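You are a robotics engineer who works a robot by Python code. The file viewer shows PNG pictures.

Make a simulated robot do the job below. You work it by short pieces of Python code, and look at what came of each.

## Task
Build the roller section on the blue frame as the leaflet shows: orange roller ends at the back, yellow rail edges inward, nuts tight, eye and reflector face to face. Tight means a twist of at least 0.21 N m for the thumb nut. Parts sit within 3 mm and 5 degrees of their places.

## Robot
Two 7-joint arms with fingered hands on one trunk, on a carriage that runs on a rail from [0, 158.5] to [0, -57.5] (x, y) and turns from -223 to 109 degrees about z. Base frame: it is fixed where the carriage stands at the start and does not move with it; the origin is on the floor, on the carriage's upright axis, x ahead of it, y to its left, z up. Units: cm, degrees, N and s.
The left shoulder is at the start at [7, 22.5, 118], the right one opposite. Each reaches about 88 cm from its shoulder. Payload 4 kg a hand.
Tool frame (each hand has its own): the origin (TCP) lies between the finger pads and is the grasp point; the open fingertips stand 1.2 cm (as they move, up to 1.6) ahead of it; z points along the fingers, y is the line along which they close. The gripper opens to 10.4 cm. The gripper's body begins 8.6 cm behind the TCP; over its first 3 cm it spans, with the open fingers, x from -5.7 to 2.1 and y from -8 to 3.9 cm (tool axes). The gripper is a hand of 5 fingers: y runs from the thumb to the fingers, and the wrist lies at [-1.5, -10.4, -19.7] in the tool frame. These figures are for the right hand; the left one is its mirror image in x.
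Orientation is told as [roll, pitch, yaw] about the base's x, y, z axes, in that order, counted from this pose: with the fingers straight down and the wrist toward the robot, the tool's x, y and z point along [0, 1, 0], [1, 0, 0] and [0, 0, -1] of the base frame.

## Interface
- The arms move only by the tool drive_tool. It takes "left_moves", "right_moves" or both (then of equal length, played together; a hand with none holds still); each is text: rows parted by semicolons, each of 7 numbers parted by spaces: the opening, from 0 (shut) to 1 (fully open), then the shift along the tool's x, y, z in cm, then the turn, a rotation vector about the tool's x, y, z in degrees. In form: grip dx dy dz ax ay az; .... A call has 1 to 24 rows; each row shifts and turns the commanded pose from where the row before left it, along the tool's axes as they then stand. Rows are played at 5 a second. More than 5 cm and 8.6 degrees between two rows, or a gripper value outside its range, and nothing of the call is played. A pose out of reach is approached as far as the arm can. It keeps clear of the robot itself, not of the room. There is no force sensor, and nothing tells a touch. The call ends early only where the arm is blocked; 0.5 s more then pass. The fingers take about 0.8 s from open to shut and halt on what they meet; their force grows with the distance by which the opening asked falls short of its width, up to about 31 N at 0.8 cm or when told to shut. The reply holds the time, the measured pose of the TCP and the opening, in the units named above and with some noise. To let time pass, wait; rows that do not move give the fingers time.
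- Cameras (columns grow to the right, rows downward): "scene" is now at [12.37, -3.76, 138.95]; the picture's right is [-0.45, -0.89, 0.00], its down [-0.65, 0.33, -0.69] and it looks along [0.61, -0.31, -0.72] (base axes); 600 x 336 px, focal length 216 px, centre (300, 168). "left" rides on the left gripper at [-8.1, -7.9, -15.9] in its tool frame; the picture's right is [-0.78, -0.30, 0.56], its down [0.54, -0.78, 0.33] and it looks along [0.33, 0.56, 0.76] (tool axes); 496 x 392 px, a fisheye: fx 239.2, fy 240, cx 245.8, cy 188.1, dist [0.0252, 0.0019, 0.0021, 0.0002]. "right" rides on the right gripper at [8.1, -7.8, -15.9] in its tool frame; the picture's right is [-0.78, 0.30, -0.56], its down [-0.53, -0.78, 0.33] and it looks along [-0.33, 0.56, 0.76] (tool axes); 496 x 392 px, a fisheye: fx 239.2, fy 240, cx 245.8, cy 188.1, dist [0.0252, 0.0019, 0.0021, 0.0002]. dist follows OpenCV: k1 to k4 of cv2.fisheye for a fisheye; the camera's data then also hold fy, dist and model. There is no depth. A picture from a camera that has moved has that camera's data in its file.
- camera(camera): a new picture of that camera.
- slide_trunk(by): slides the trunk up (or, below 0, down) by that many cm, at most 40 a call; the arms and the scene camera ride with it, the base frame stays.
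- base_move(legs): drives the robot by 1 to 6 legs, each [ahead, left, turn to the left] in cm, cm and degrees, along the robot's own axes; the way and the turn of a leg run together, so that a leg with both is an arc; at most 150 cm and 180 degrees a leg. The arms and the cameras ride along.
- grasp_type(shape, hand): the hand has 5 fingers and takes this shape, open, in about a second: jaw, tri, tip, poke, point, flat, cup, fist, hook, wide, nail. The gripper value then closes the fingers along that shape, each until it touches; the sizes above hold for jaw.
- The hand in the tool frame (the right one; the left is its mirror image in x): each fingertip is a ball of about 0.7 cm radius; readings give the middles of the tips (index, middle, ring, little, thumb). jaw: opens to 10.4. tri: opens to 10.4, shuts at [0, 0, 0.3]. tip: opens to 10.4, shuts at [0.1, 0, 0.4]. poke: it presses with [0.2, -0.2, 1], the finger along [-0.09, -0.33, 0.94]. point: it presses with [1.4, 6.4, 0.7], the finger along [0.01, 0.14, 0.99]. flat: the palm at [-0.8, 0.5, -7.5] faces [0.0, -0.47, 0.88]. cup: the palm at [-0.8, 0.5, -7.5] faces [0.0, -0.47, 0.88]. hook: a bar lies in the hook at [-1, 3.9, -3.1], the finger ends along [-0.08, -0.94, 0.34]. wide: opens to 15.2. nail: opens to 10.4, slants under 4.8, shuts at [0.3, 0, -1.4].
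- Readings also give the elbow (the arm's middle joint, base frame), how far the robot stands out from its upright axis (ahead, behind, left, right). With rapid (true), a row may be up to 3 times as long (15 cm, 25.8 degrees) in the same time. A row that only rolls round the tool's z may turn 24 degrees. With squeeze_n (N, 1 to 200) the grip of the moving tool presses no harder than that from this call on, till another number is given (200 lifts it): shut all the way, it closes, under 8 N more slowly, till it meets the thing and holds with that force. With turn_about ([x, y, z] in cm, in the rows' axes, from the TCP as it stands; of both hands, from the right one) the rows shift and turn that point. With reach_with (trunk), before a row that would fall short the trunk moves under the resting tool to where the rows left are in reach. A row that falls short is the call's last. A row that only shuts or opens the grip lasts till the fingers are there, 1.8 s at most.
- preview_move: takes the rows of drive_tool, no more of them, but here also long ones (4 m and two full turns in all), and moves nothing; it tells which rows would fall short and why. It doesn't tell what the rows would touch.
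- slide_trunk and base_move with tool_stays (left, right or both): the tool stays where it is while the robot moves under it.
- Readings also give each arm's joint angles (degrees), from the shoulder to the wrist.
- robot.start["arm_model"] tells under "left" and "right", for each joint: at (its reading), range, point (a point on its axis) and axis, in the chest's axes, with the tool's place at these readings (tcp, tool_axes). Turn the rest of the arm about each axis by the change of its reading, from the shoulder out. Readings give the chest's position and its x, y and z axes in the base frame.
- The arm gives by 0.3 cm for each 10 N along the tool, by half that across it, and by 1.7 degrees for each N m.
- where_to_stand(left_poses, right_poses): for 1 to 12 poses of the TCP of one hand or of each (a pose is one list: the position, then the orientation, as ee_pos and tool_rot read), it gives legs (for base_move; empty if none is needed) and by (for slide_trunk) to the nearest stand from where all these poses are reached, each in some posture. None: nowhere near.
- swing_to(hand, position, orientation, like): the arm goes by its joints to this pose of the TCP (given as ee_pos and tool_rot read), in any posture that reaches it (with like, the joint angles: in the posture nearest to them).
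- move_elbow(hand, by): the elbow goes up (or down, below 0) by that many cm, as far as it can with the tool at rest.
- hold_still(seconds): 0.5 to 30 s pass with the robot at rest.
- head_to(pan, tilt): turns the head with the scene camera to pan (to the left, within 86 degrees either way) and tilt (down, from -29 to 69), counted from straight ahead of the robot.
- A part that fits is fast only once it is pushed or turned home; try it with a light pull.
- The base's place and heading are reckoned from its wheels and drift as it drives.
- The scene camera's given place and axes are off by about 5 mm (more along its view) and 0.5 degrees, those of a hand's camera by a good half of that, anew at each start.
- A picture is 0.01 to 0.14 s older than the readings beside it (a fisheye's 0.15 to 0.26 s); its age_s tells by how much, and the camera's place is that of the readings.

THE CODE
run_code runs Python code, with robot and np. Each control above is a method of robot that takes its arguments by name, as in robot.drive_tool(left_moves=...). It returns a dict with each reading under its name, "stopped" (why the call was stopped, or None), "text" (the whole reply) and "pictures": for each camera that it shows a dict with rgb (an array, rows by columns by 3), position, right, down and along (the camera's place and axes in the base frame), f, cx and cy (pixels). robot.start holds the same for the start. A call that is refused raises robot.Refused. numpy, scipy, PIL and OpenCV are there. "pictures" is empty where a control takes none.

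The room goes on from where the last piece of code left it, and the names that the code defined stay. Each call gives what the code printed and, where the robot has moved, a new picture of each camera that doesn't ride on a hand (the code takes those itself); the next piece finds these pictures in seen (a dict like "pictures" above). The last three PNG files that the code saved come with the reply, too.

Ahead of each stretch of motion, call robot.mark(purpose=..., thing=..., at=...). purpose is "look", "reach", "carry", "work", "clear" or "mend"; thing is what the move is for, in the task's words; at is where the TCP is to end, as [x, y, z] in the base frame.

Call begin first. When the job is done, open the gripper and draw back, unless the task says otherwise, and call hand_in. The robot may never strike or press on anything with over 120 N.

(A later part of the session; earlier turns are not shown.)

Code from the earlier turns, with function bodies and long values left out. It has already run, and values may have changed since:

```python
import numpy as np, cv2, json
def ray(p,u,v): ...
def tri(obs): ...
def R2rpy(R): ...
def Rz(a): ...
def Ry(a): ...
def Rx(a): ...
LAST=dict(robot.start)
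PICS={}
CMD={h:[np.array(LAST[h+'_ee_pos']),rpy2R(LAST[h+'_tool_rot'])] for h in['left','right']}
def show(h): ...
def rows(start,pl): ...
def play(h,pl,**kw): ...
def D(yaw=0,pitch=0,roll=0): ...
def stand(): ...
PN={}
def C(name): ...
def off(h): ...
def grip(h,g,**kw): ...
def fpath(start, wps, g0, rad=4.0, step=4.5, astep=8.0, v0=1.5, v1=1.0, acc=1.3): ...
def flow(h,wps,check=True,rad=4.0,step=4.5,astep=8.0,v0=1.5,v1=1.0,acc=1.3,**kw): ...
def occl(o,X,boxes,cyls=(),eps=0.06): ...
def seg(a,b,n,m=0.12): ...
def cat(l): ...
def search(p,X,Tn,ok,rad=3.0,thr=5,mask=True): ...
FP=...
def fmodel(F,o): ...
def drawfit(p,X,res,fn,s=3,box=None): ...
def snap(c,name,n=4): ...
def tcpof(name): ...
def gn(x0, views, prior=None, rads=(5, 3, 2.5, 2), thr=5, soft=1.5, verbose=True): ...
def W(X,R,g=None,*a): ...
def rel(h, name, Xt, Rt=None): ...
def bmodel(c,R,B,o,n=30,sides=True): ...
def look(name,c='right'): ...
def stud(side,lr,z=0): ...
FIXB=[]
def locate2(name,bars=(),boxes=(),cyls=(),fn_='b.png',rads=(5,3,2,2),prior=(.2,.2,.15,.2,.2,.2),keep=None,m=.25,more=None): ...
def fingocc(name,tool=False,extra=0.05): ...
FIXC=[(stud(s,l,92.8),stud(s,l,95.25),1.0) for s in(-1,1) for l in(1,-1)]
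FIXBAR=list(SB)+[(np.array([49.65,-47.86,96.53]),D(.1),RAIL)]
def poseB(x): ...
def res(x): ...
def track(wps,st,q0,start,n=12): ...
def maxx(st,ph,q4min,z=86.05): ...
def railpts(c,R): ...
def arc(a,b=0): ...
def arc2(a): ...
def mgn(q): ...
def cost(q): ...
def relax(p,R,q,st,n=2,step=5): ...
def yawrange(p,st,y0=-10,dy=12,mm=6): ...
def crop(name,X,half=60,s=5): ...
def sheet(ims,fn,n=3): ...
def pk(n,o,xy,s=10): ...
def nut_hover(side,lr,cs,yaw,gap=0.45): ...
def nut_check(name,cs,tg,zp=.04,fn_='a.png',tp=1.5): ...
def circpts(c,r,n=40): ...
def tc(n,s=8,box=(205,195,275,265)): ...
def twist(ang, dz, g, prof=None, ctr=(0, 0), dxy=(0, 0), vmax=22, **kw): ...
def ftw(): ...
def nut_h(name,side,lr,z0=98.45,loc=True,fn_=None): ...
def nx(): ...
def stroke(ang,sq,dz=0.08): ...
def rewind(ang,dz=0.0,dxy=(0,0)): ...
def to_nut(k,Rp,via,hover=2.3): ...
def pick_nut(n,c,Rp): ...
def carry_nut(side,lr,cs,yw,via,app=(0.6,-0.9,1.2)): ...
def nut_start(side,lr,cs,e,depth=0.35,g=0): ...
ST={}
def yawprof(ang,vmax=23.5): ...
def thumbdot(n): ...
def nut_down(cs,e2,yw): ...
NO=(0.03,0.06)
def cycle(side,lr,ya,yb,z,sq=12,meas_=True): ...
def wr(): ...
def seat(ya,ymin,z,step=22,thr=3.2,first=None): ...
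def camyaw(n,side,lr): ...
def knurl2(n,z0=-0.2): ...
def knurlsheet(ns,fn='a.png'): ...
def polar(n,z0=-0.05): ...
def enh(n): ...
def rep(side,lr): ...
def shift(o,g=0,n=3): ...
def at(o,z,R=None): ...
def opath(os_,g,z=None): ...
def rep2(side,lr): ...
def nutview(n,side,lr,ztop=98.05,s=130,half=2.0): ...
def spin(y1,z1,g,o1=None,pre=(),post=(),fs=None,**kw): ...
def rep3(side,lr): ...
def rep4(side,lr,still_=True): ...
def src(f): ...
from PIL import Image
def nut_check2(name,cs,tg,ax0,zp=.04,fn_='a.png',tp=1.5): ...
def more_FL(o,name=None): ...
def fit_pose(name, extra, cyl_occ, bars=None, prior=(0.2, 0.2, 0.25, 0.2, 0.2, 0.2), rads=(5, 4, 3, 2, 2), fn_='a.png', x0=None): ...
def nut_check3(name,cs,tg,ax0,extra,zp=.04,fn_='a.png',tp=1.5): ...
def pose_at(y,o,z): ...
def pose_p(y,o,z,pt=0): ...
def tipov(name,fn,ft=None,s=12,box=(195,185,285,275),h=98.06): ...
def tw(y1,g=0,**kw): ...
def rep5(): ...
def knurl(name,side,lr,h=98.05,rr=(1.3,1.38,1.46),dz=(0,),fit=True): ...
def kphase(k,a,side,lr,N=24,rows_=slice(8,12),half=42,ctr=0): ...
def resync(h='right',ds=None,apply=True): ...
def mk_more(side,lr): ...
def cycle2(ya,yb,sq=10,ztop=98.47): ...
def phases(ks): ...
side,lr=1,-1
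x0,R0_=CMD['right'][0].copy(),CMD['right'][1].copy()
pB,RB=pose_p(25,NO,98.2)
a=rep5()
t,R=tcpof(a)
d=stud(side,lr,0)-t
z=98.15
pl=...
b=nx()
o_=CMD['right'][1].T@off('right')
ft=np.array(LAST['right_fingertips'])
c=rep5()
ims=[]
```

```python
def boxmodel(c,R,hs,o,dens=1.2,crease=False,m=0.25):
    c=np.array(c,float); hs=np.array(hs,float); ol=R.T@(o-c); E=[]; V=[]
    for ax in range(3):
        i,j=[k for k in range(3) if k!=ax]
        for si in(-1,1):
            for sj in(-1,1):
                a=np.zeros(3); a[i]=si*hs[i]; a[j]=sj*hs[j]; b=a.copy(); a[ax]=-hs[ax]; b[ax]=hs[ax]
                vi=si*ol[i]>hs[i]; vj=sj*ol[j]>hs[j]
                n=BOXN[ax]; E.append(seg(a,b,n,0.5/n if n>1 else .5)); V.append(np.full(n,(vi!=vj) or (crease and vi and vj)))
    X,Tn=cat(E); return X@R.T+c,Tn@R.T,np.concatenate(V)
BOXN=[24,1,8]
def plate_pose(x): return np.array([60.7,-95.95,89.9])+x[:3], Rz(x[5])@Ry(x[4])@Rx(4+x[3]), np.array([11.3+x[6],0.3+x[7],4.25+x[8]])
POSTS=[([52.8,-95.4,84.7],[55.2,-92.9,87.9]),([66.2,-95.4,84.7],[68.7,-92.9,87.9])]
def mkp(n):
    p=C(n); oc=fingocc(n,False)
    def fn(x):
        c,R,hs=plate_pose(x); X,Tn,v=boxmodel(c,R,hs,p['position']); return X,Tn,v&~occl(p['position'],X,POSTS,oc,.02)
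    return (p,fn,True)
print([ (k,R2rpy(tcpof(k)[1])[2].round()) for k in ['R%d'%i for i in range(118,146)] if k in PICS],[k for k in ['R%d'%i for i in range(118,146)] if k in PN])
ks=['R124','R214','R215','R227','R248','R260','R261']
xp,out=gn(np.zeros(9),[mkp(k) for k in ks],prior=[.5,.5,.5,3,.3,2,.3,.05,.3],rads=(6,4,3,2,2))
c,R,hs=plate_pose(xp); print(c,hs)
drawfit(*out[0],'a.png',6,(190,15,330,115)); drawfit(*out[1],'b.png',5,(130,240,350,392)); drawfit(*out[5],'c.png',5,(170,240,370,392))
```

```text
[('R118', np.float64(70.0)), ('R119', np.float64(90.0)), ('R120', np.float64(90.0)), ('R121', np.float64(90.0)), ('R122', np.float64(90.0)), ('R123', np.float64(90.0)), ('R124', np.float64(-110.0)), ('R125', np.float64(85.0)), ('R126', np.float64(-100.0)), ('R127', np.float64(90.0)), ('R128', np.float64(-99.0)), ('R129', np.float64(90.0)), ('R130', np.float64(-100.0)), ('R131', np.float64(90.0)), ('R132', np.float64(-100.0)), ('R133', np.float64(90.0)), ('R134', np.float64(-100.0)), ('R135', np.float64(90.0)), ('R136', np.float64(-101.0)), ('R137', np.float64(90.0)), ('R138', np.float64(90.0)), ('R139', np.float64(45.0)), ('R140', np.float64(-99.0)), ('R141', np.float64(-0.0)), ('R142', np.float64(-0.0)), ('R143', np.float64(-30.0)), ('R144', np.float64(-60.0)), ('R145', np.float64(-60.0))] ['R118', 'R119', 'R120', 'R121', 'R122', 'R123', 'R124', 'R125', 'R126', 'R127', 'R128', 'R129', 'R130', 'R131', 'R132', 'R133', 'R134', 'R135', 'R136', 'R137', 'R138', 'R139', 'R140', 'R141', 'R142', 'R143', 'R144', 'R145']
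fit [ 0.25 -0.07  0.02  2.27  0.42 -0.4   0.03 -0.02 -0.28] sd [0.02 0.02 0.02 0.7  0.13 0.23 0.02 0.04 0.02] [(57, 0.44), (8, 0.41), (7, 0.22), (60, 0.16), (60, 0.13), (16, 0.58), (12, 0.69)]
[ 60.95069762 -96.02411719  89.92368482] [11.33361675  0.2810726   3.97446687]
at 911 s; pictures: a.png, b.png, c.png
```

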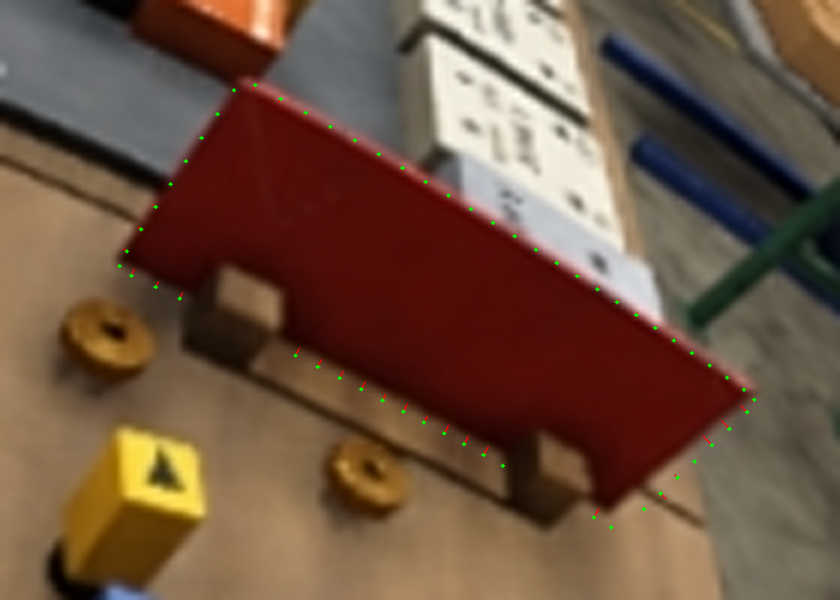

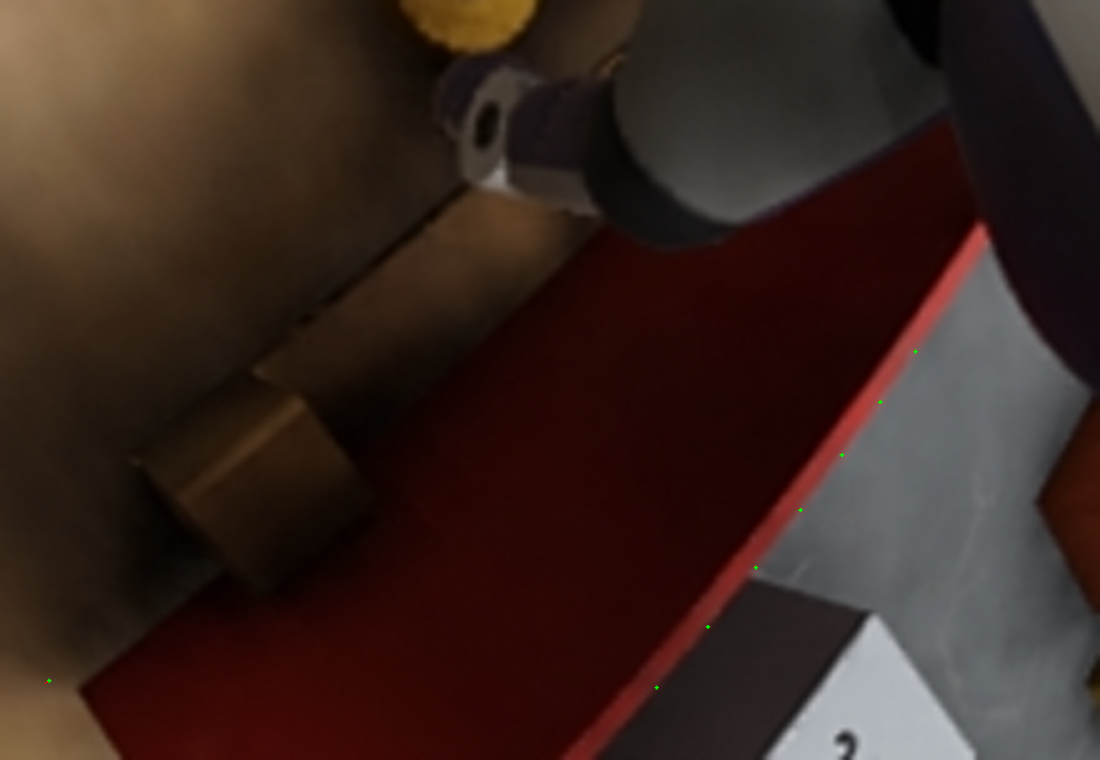

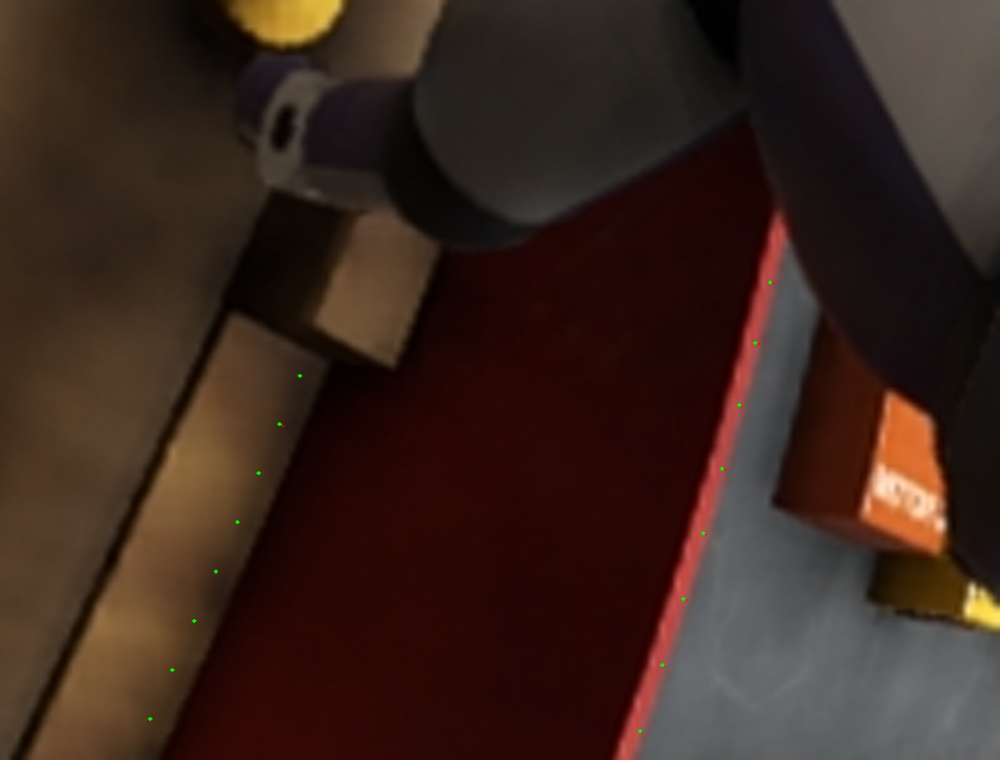

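```python
def plate_pose(x): return np.array([60.95,-96.3,89.7])+x[:3], Rz(x[5])@Ry(x[4])@Rx(x[3]), np.array([11.3+x[6],0.17+x[7],4.2+x[8]])
def mkp(n,crease=False):
    p=C(n); oc=fingocc(n,False)
    def fn(x):
        c,R,hs=plate_pose(x); X,Tn,v=boxmodel(c,R,hs,p['position'],crease=False)
        if crease:
            X2,T2=seg(c+R@[-hs[0],hs[1],hs[2]],c+R@[hs[0],hs[1],hs[2]],24,.02); X=np.r_[X,X2];Tn=np.r_[Tn,T2];v=np.r_[v,np.ones(24,bool)]
        return X,Tn,v&~occl(p['position'],X,POSTS,oc,.02)
    return (p,fn,True)
ks=['R124','R214','R215','R227','R248','R260','R261','R126','R128','R140','R145']
xp,out=gn(np.zeros(9),[mkp(k) for k in ks],prior=[.5,.5,.5,3,.3,2,.3,.01,.3],rads=(7,5,3,2,2))
xp,out=gn(xp,[mkp(k,k in('R214','R215','R260','R261')) for k in ks],prior=[.5,.5,.5,3,.3,2,.3,.1,.3],rads=(2,2,1.5))
c,R,hs=plate_pose(xp); print(c,hs)
drawfit(*out[0],'a.png',6,(190,15,330,115)); drawfit(*out[1],'b.png',5,(130,240,350,392)); drawfit(*out[5],'c.png',5,(170,240,370,392))
```

```text
fit [ 0.1   0.1   0.11 -1.4   0.29 -0.06 -0.04 -0.   -0.06] sd [0.01 0.02 0.01 0.27 0.09 0.13 0.01 0.01 0.01] [(58, 0.56), (14, 0.13), (9, 0.05), (60, 0.14), (60, 0.1), (15, 0.37), (12, 0.56), (41, 0.77), (47, 0.84), (57, 0.29), (10, 0.15)]
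fit [ 0.12  0.11  0.12  0.76  0.3  -0.05 -0.03 -0.17 -0.05] sd [0.01 0.02 0.01 0.22 0.09 0.13 0.01 0.01 0.01] [(58, 0.53), (21, 0.1), (14, 0.07), (57, 0.12), (60, 0.1), (22, 0.27), (17, 1.31), (38, 0.47), (44, 0.84), (57, 0.3), (10, 0.18)]
[ 61.07338453 -96.18831605  89.81781503] [11.26797734  0.00111453  4.14527555]
at 911 s; pictures: a.png, b.png, c.png
```

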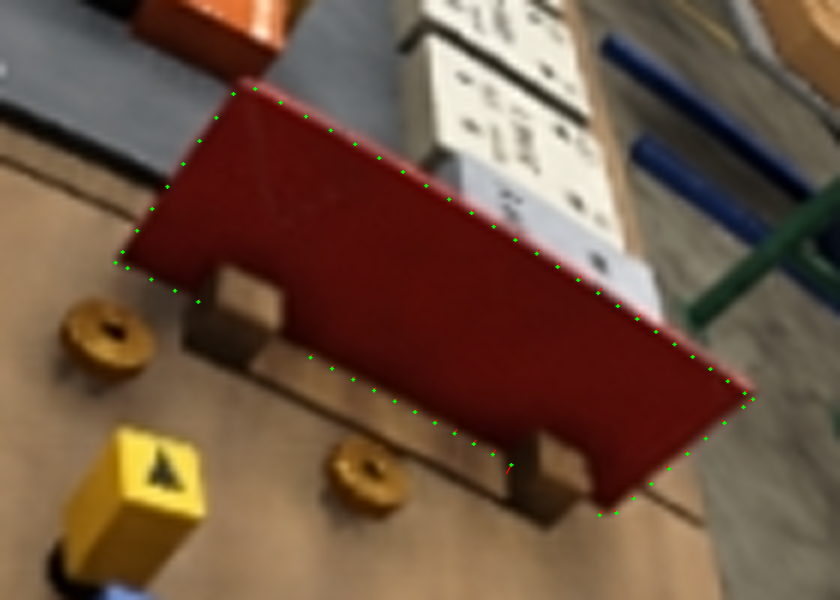

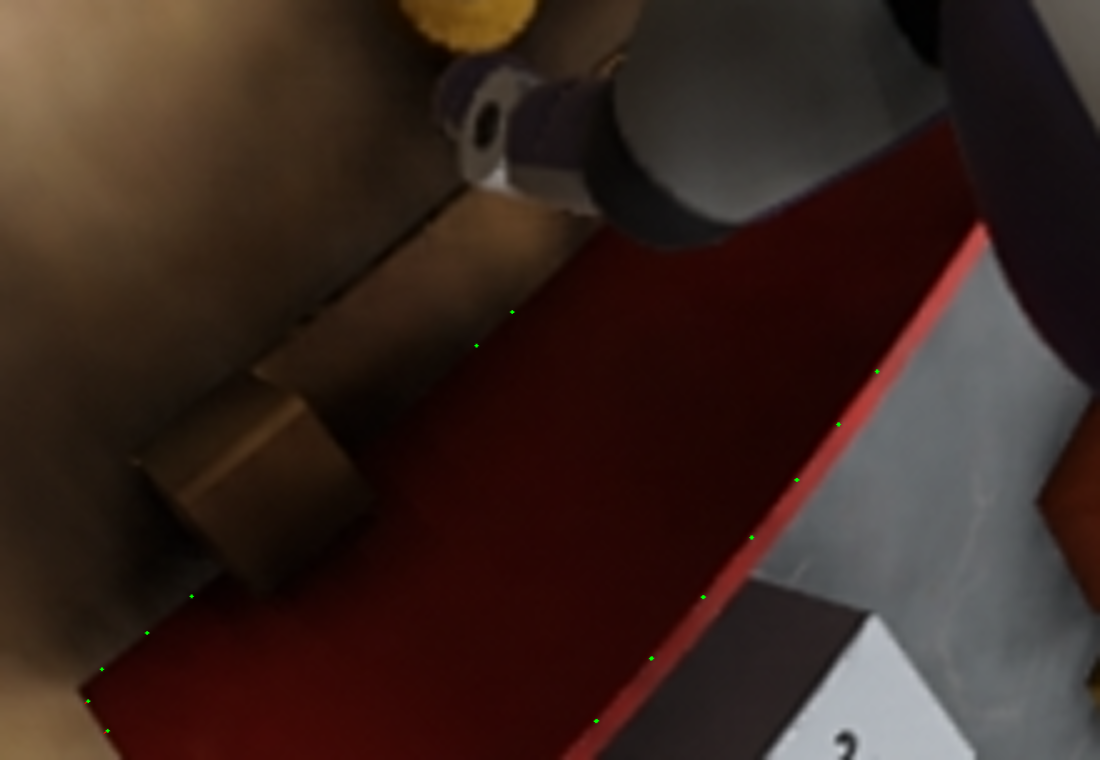

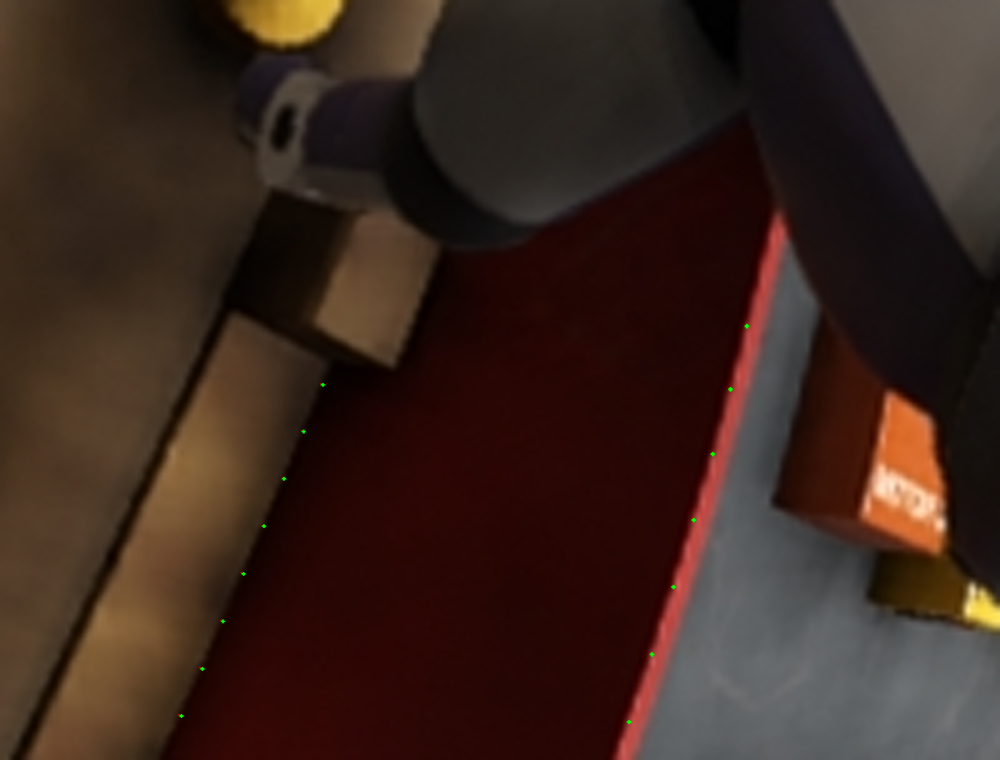

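```python
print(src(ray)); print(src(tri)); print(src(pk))
def onx(p,u,v,x,ax=0):
    d=ray(p,u,v); d=d[-1] if isinstance(d,tuple) else d; o=p['position']; return o+d*(x-o[ax])/d[ax]
print('slot floor',onx(C('R260'),150/3,200/3,71.1),onx(C('R260'),163/3,190/3,71.1))
x0,R0_=CMD['right'][0].copy(),CMD['right'][1].copy()
Rg=D(-90); Xg=np.array([61.05,-96.38,92.5])
via=[(x0+[0,0,3.2],R0_,0.38,1.5),W([68,-72,102.5],D(-38),0.34,6),W([61.5,-93.5,100.5],D(-86),0.27,3),W(Xg+[0,0,4.2],Rg,0.27)]
full=via+[W(Xg,Rg,.27,.1),W(Xg+[0,0,8.2],Rg,0,1),W([61.02,-72.9,100.5],Rg,0,.1),W([61.02,-72.9,95],Rg,0)]
print(track(full,stand(),LAST['right_joint angles'],CMD['right']))
pl=fpath(CMD['right'],full,.39); k=int(np.ceil(len(pl)/24))
print(robot.preview_move(right_moves='; '.join(rows(CMD['right'],pl[::-1][::k][::-1])))['text'][:300])
sheet([crop('R260',[71.5,-72.9,90.5],40,8),crop('R146',[50.5,-72.9,91],40,8),crop('R124',[54,-101,89],40,8),crop('R248',[54,-101,89],40,8)],'a.png',2)
```

```text
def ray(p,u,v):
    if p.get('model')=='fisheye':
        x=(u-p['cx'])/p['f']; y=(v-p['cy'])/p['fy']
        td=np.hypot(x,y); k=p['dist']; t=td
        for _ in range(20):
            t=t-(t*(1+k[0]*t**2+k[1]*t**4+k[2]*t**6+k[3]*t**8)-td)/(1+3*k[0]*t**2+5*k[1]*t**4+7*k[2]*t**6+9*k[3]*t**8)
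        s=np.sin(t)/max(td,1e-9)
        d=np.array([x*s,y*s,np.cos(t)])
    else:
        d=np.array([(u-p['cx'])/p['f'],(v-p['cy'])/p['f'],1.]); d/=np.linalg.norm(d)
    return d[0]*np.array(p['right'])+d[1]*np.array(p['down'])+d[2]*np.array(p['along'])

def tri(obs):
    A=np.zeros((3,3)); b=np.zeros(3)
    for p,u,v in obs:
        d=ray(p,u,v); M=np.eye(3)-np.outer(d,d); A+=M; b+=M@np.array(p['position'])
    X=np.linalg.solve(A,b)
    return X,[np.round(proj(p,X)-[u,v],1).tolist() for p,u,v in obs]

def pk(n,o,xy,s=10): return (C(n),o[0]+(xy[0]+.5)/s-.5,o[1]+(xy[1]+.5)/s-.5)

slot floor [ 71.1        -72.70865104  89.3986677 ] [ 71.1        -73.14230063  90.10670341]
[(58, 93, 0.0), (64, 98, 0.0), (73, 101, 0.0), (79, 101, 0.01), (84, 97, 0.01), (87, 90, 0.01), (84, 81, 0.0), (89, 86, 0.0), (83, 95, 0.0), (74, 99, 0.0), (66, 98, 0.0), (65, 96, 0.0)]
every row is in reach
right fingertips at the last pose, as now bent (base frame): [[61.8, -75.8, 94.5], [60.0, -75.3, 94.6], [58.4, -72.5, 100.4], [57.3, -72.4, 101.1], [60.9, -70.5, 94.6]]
at 911 s; pictures: scene, a.png
```

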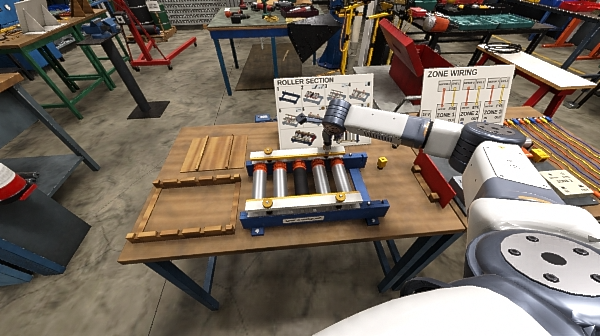

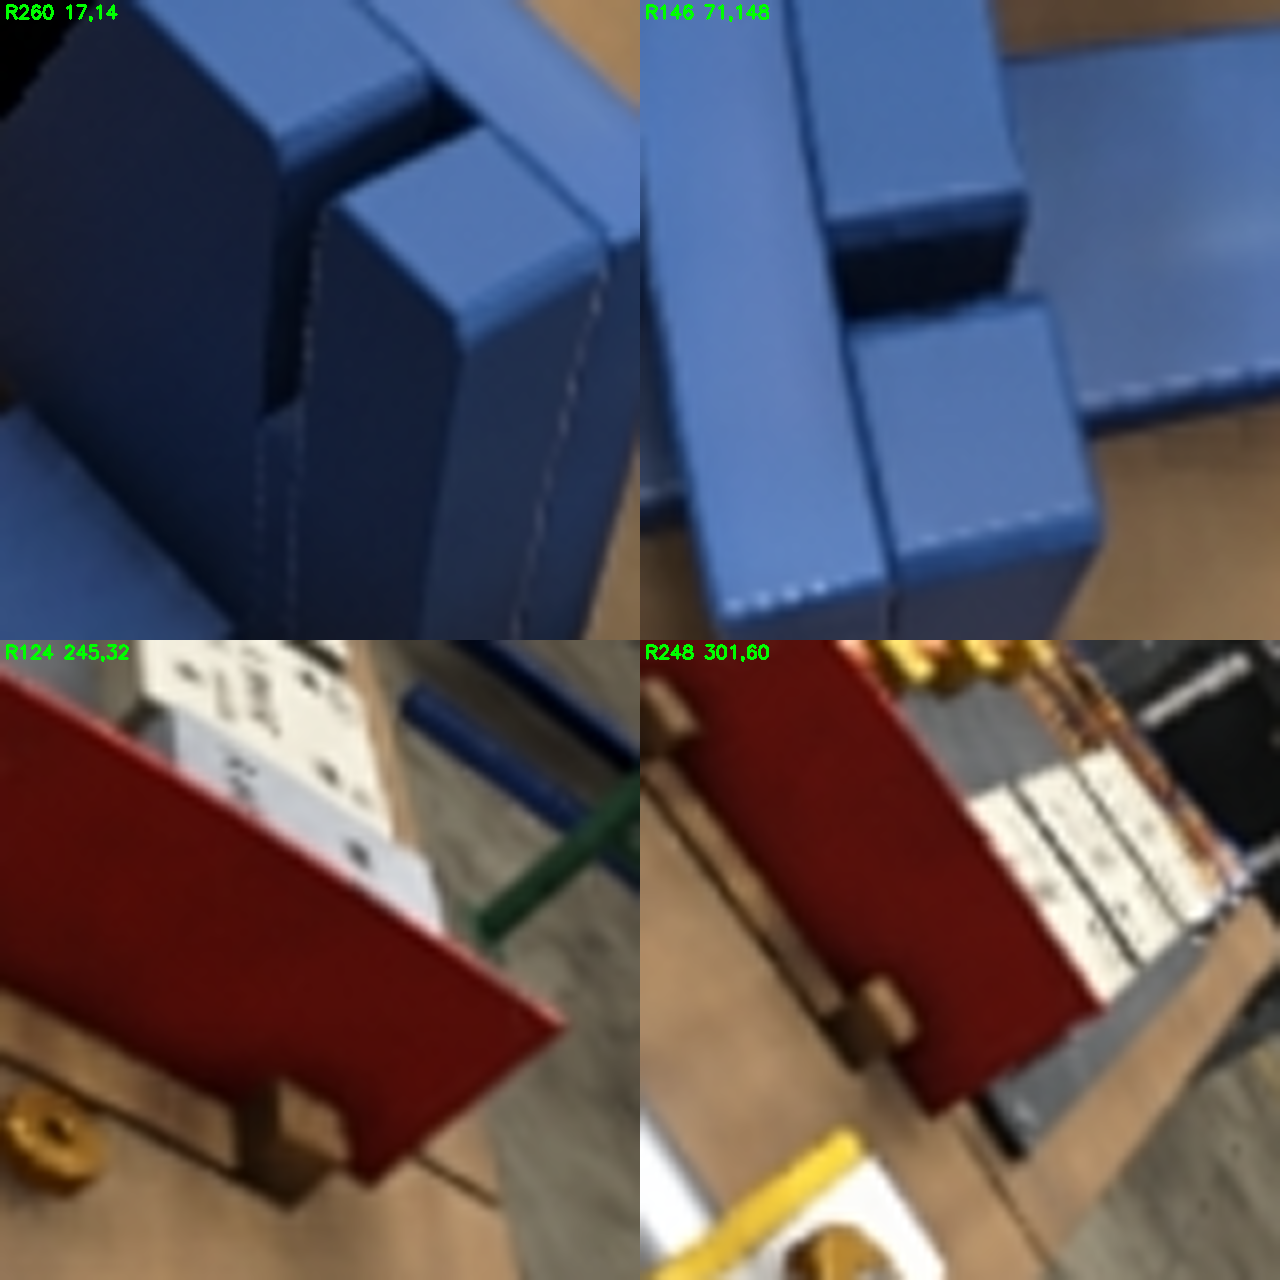

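```python
robot.mark(purpose='reach',thing='end stop plate',at=[float(v) for v in Xg.round(1)])
flow('right',via,v0=1.0,v1=0.7)
n=nx(); look(n); show('right'); print(LAST['right_fingertips'])
locate2(n,FIXBAR,FIXB,FIXC,fn_=None)
Image.fromarray(PICS[n]['rgb']).resize((1488,1176),Image.LANCZOS).save('c.png')
```

```text
right t 914.8 pos [ 60.97 -96.44  96.5 ] rot [0.0, 0.1, -89.9] gap 2.83 | meas-cmd [-0.11 -0.02 -0.2 ] [0.1  0.   0.13] 
   q [47.7, 87.1, -68.6, 84.0, 55.3, -83.6, 116.9] elbow [30.37, -93.51, 127.66] chest [0.04, -45.1, 129.49]
[[0.87, 2.14, 0.35], [-0.91, 2.11, 0.37], [-2.53, -0.68, -5.58], [-3.58, -0.81, -6.09], [0.04, -2.21, 0.29]]
fit [ 0.06 -0.   -0.03  0.01 -0.03  0.01] sd [0.14 0.2  0.13 0.2  0.19 0.2 ] [(2, 0.14)]
at 915 s; pictures: scene, c.png
```

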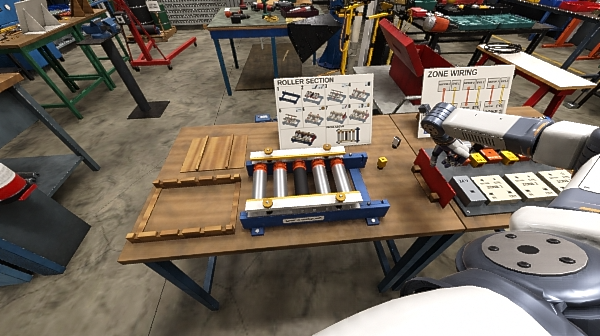

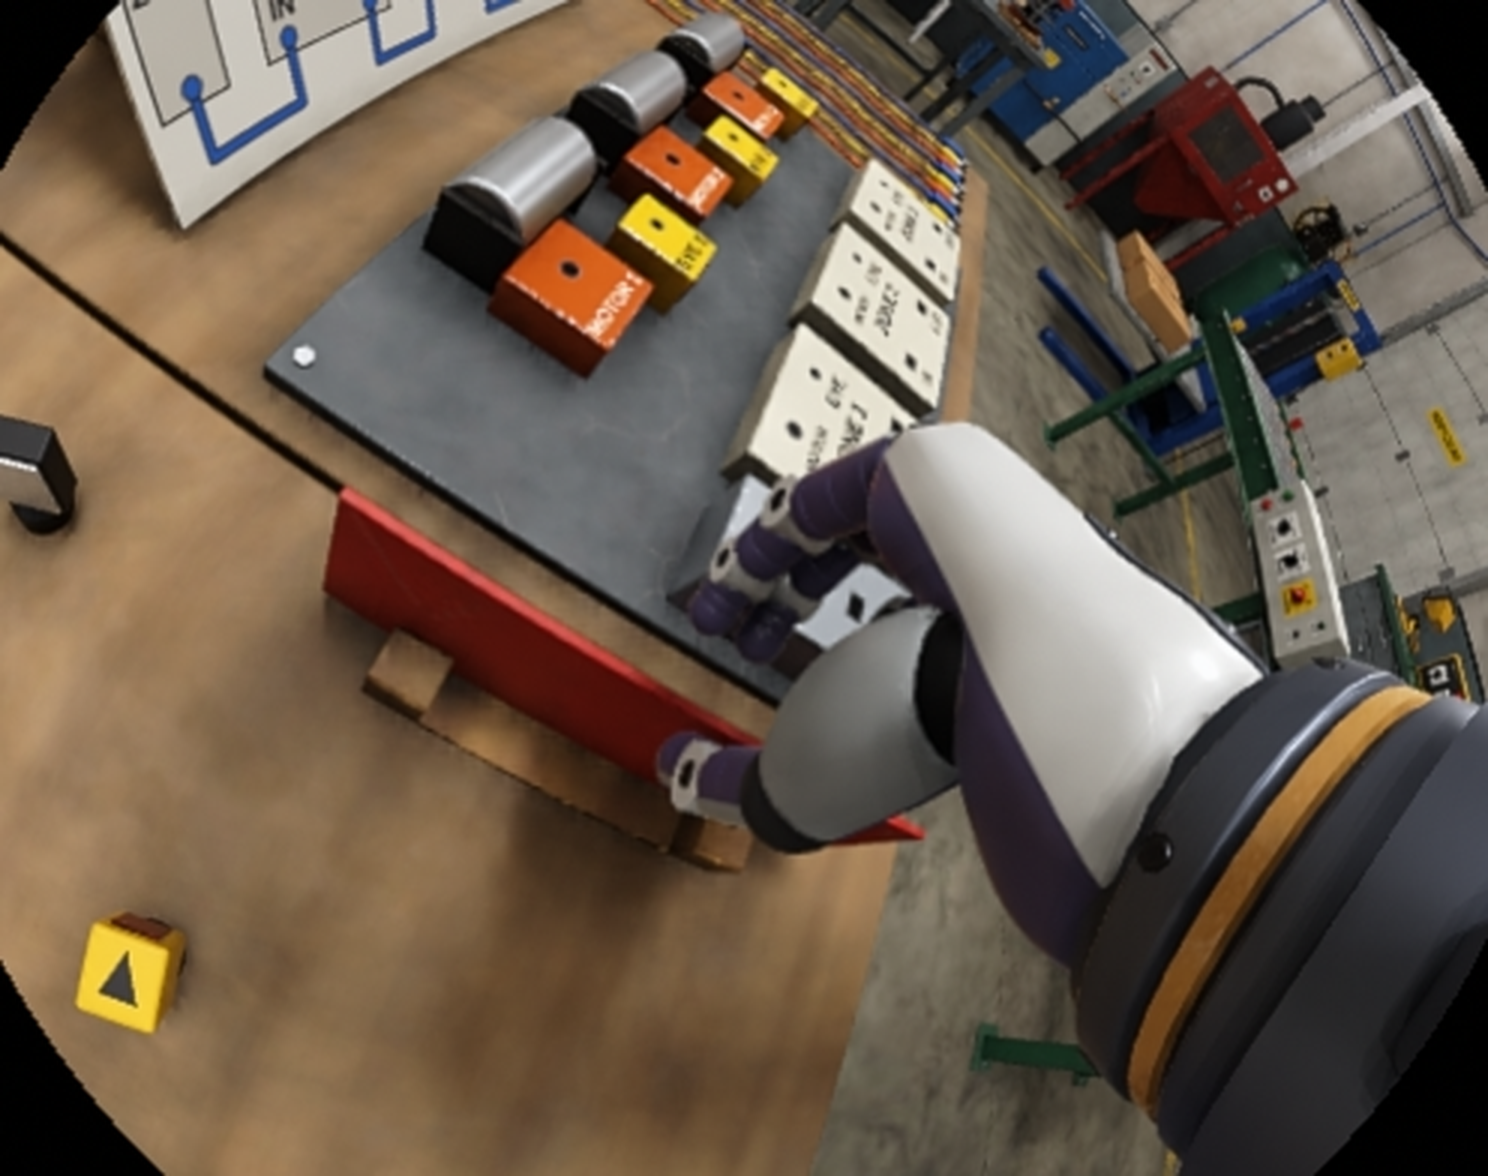

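```python
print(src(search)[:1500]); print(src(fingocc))
PN[n]=np.zeros(6)
def plate_pose(x): return np.array([61.07,-96.38,89.82])+x[:3], Rz(x[5])@Ry(x[4])@Rx(x[3]), np.array([11.27+x[6],0.19+x[7],4.15+x[8]])
BOXN=[40,1,8]
def mkp(n,crease=False):
    p=C(n); oc=fingocc(n,False)
    def fn(x):
        c,R,hs=plate_pose(x); X,Tn,v=boxmodel(c,R,hs,p['position'],crease=False)
        if crease:
            X2,T2=seg(c+R@[-hs[0],hs[1],hs[2]],c+R@[hs[0],hs[1],hs[2]],40,.0125); X=np.r_[X,X2];Tn=np.r_[Tn,T2];v=np.r_[v,np.ones(40,bool)]
        return X,Tn,v&~occl(p['position'],X,POSTS,oc,.02)
    return (p,fn,True)
xp,out=gn(np.zeros(9),[mkp(n,True)],prior=[.3,.3,.1,2,.2,1,.05,.05,.05],rads=(2.5,2,2,1.5))
c,R,hs=plate_pose(xp); print(c,hs, c+R@[0,0,hs[2]], tcpof(n)[0])
drawfit(*out[0],'a.png',7,(95,150,320,300))
```

```text
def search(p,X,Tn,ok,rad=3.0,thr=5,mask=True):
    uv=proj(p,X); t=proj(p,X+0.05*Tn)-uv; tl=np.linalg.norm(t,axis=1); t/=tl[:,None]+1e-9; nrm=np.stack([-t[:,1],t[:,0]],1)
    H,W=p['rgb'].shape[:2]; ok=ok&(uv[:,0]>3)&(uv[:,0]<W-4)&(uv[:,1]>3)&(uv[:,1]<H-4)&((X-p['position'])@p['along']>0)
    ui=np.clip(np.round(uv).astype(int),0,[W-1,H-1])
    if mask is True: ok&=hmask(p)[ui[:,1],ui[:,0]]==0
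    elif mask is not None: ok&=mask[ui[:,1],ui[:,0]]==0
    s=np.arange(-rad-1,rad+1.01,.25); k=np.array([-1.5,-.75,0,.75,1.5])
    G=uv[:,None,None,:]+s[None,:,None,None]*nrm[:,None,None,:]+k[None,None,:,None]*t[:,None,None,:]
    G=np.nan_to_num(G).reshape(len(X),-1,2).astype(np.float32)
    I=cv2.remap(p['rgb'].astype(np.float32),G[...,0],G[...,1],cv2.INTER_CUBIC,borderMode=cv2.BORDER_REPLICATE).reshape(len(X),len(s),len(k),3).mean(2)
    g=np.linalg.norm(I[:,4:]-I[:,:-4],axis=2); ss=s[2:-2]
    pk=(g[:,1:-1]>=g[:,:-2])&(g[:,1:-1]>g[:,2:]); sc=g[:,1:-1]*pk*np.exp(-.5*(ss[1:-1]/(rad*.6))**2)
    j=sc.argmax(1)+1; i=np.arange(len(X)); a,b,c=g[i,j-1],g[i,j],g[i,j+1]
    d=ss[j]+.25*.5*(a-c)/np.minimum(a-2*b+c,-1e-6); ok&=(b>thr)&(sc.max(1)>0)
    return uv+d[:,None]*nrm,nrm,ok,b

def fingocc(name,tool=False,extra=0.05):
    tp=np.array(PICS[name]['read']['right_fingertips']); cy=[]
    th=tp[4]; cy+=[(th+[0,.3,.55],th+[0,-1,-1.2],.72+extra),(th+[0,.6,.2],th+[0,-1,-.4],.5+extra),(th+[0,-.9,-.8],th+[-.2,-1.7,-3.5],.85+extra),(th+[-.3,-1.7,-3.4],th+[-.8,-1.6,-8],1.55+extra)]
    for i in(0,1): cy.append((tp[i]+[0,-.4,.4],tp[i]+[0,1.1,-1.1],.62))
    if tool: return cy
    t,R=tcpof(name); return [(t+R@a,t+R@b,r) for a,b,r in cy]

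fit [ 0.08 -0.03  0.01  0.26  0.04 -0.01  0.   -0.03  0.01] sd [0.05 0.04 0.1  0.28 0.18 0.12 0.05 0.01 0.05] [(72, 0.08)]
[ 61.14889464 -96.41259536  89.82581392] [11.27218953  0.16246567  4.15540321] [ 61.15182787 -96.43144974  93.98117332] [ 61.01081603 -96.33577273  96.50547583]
at 915 s; pictures: a.png
```

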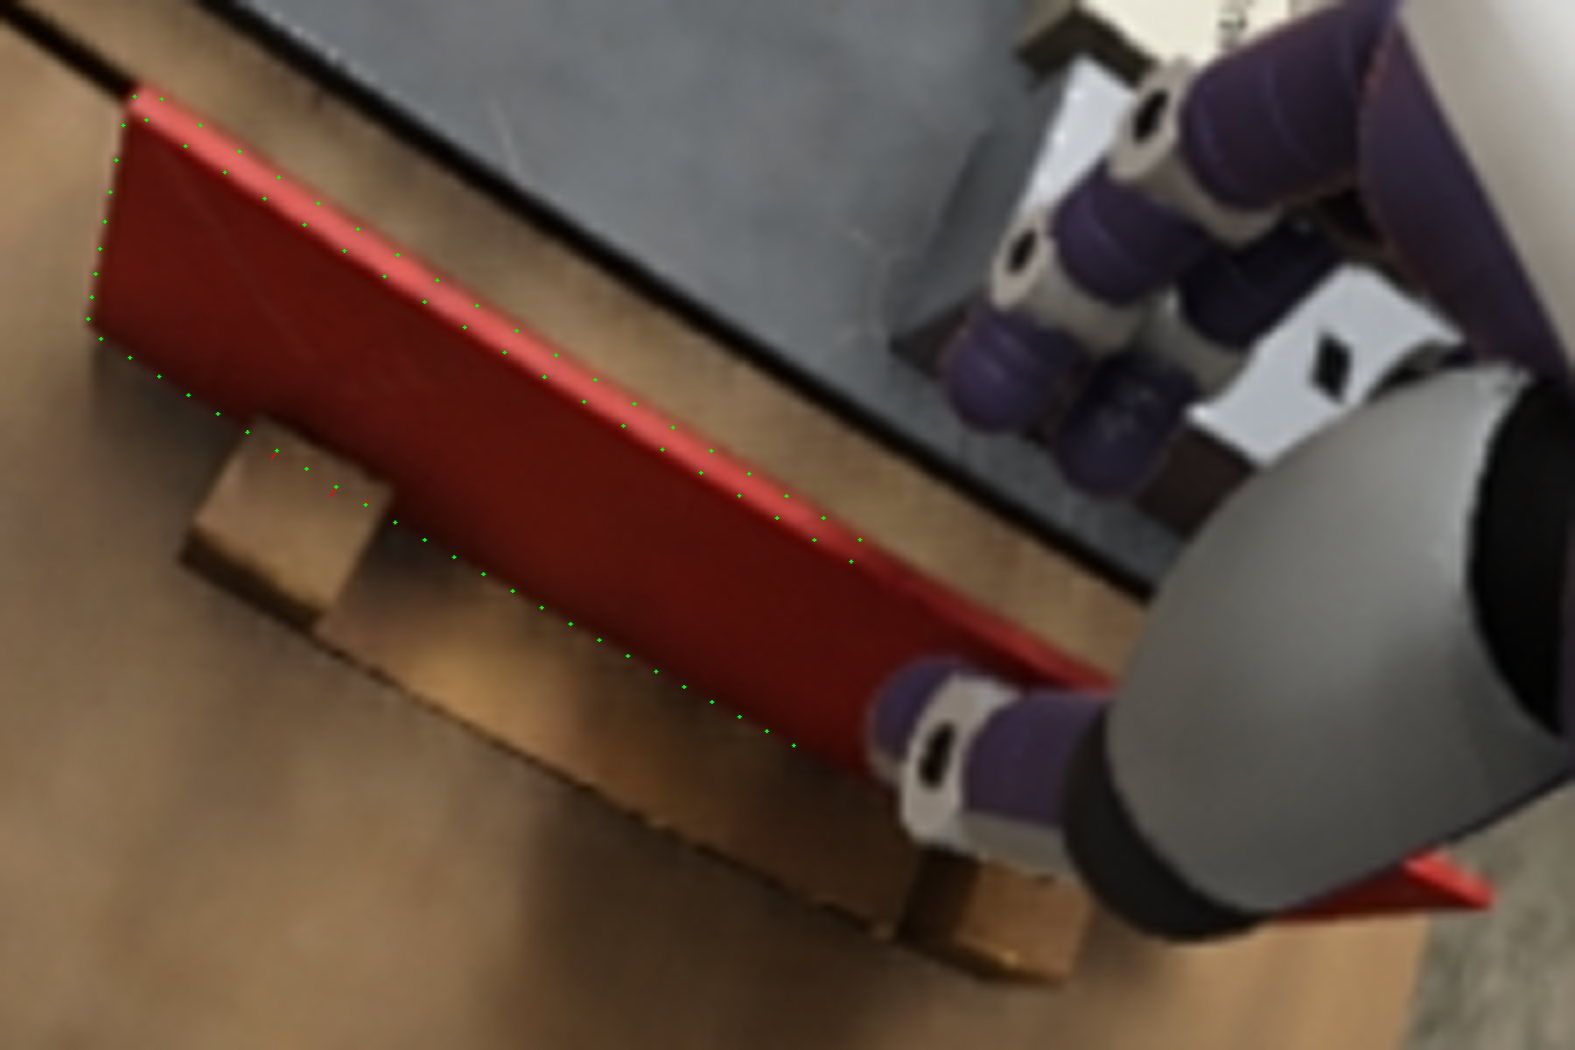

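```python
top=c+R@[0,0,hs[2]]; PH=hs.copy(); PC0=c.copy()
x,Rr=rel('right',n,np.array([top[0],top[1]-0.03,92.55]),D(-90))
flow('right',[(x,Rr,0.22)],step=1.6,v0=.7,v1=.4,acc=.5)
show('right')
grip('right',0,squeeze_n=20)
n2=nx(); look(n2); show('right'); print(LAST['right_fingertips']); PN[n2]=np.zeros(6)
xp2,out=gn(xp,[mkp(n2,True)],prior=[.3,.3,.1,2,.2,1,.001,.001,.001],rads=(3,2.5,2,1.5))
c,R,hs=plate_pose(xp2); t,Rt=tcpof(n2); print(c,Rt.T@(c-t))
drawfit(*out[0],'a.png',6,(60,120,340,330))
```

```text
right t 916.2 pos [ 60.95 -96.63  92.64] rot [0.0, -0.3, -90.4] gap 2.49 | meas-cmd [-0.27 -0.09 -0.1 ] [-0.13 -0.04 -0.23] 
   q [44.7, 83.9, -70.2, 80.1, 54.0, -79.8, 119.2] elbow [31.3, -92.91, 125.96] chest [0.04, -45.1, 129.49]
right t 918.3 pos [ 60.97 -96.65  92.62] rot [0.1, -0.3, -90.3] gap 0.01 | meas-cmd [-0.25 -0.11 -0.12] [-0.13 -0.14 -0.13] 
   q [44.7, 83.9, -70.2, 80.1, 54.0, -79.7, 119.2] elbow [31.3, -92.91, 125.96] chest [0.06, -45.1, 129.49]
[[0.83, 0.47, 0.3], [-1.04, 0.52, 0.41], [-2.53, -0.69, -6.06], [-3.67, -0.81, -6.72], [0.0, -0.8, 0.26]]
fit [ 0.01 -0.04 -0.11  0.06 -0.07 -0.11  0.   -0.03  0.01] sd [0.02 0.02 0.07 0.18 0.18 0.13 0.   0.   0.  ] [(49, 0.21)]
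[ 61.08392618 -96.41660149  89.70828201] [ 0.04821063 -0.23629688  2.90560753]
at 918 s; pictures: scene, a.png
```

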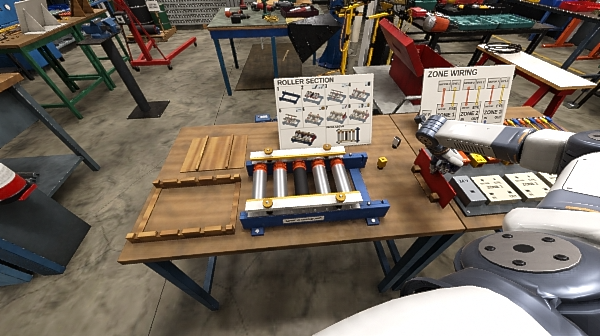

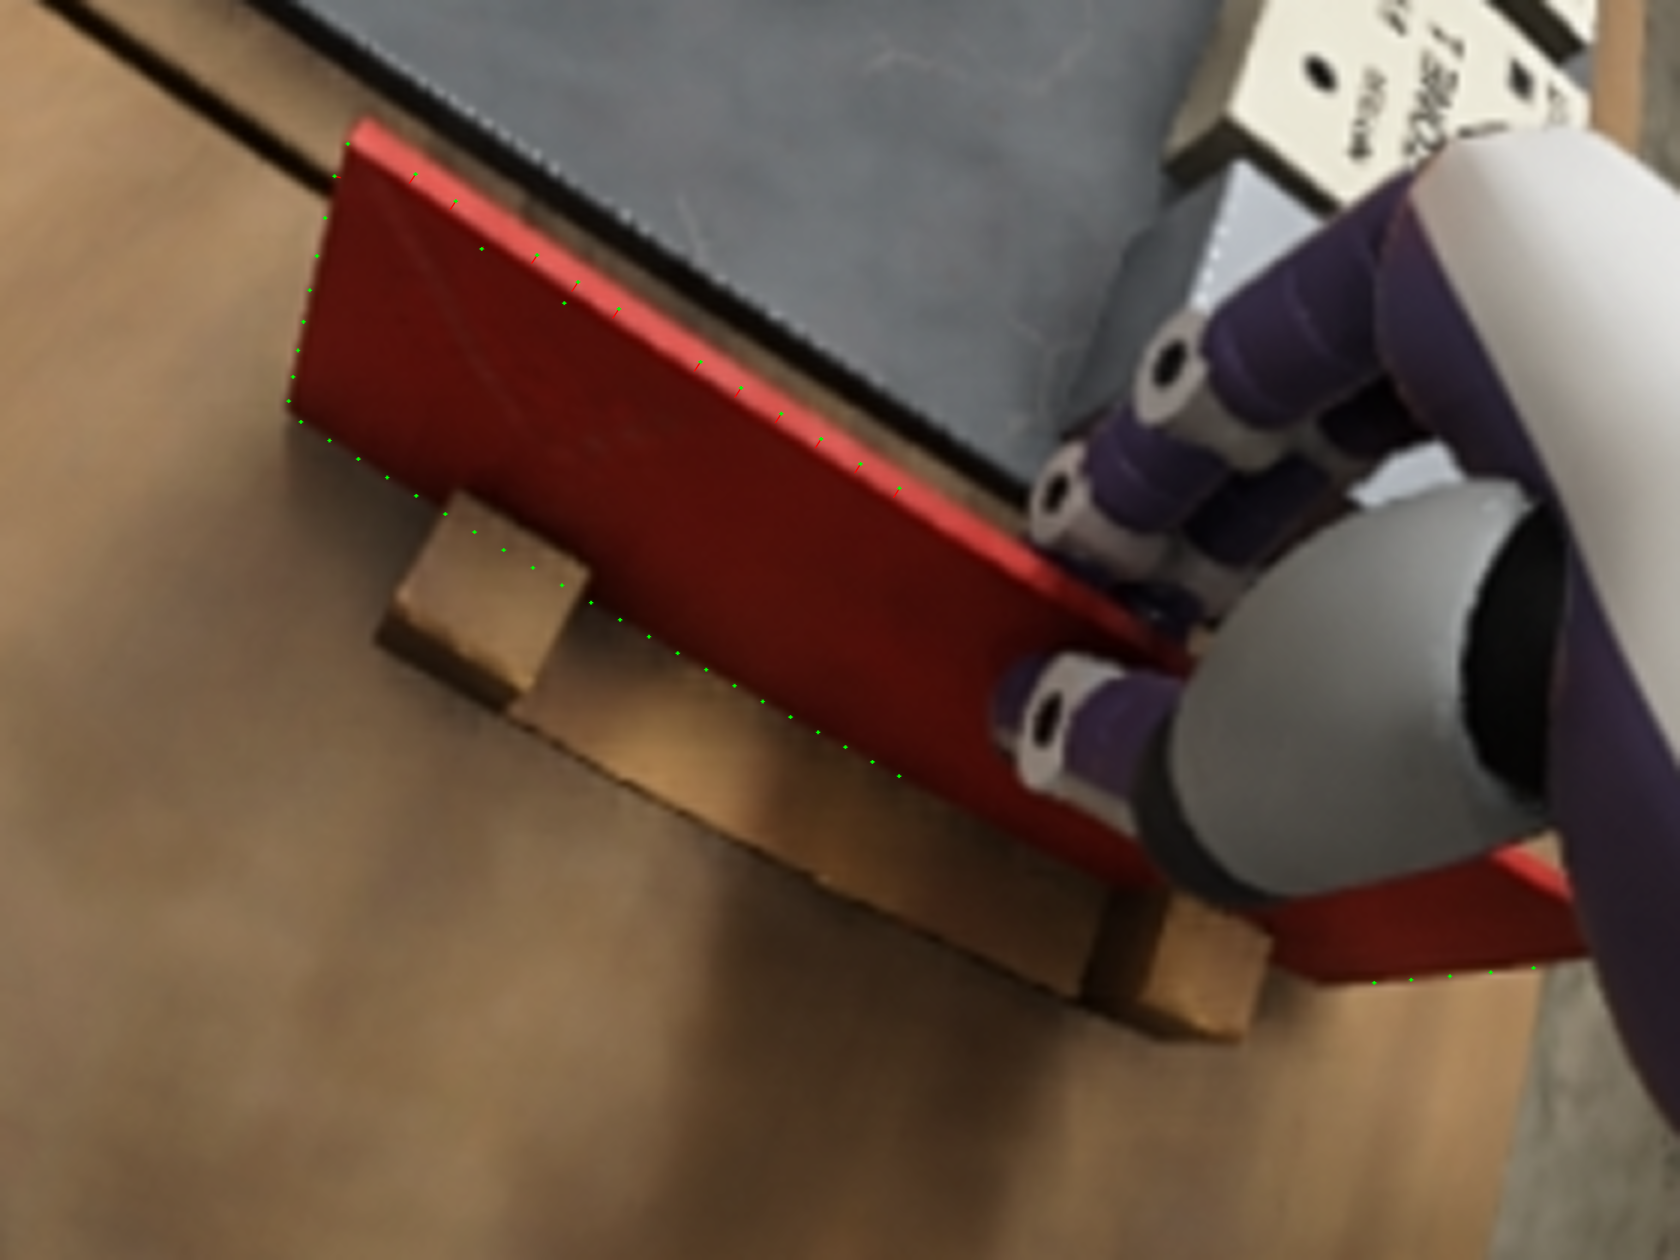

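```python
x0,R0_=CMD['right'][0].copy(),CMD['right'][1].copy()
ys=FP['yc']+FP['ey']; Xh=np.array([FP['xc']-0.1,ys-0.15,100.15])
robot.mark(purpose='carry',thing='end stop plate',at=[float(v) for v in (Xh-[0,0,3.6]).round(1)])
flow('right',[(x0+[-0.1,0,3.5],R0_,0,0.5),W([60.95,-96.0,101.3],D(-90),0,3.5),W(Xh+[0,-1.5,1.1],D(-90),0,1.2),W(Xh,D(-90),0)],step=3.2,v0=.5,v1=.4,acc=.7)
n=nx(); look(n); show('right'); print(LAST['right_fingertips'])
Image.fromarray(PICS[n]['rgb']).resize((1488,1176),Image.LANCZOS).save('c.png')
```

```text
right t 922.1 pos [ 60.87 -73.16  99.86] rot [0.0, 0.1, -89.9] gap 0.01 | meas-cmd [-0.08 -0.07 -0.29] [0.1  0.   0.13] 
   q [59.1, 67.6, -67.9, 100.0, 54.0, -114.2, 138.3] elbow [38.35, -87.03, 122.65] chest [0.06, -45.12, 129.44]
[[0.81, 0.57, 0.35], [-0.81, 0.36, 0.36], [-2.46, -0.39, -6.54], [-3.71, -0.61, -7.1], [0.0, -0.84, 0.34]]
at 922 s; pictures: scene, c.png
```

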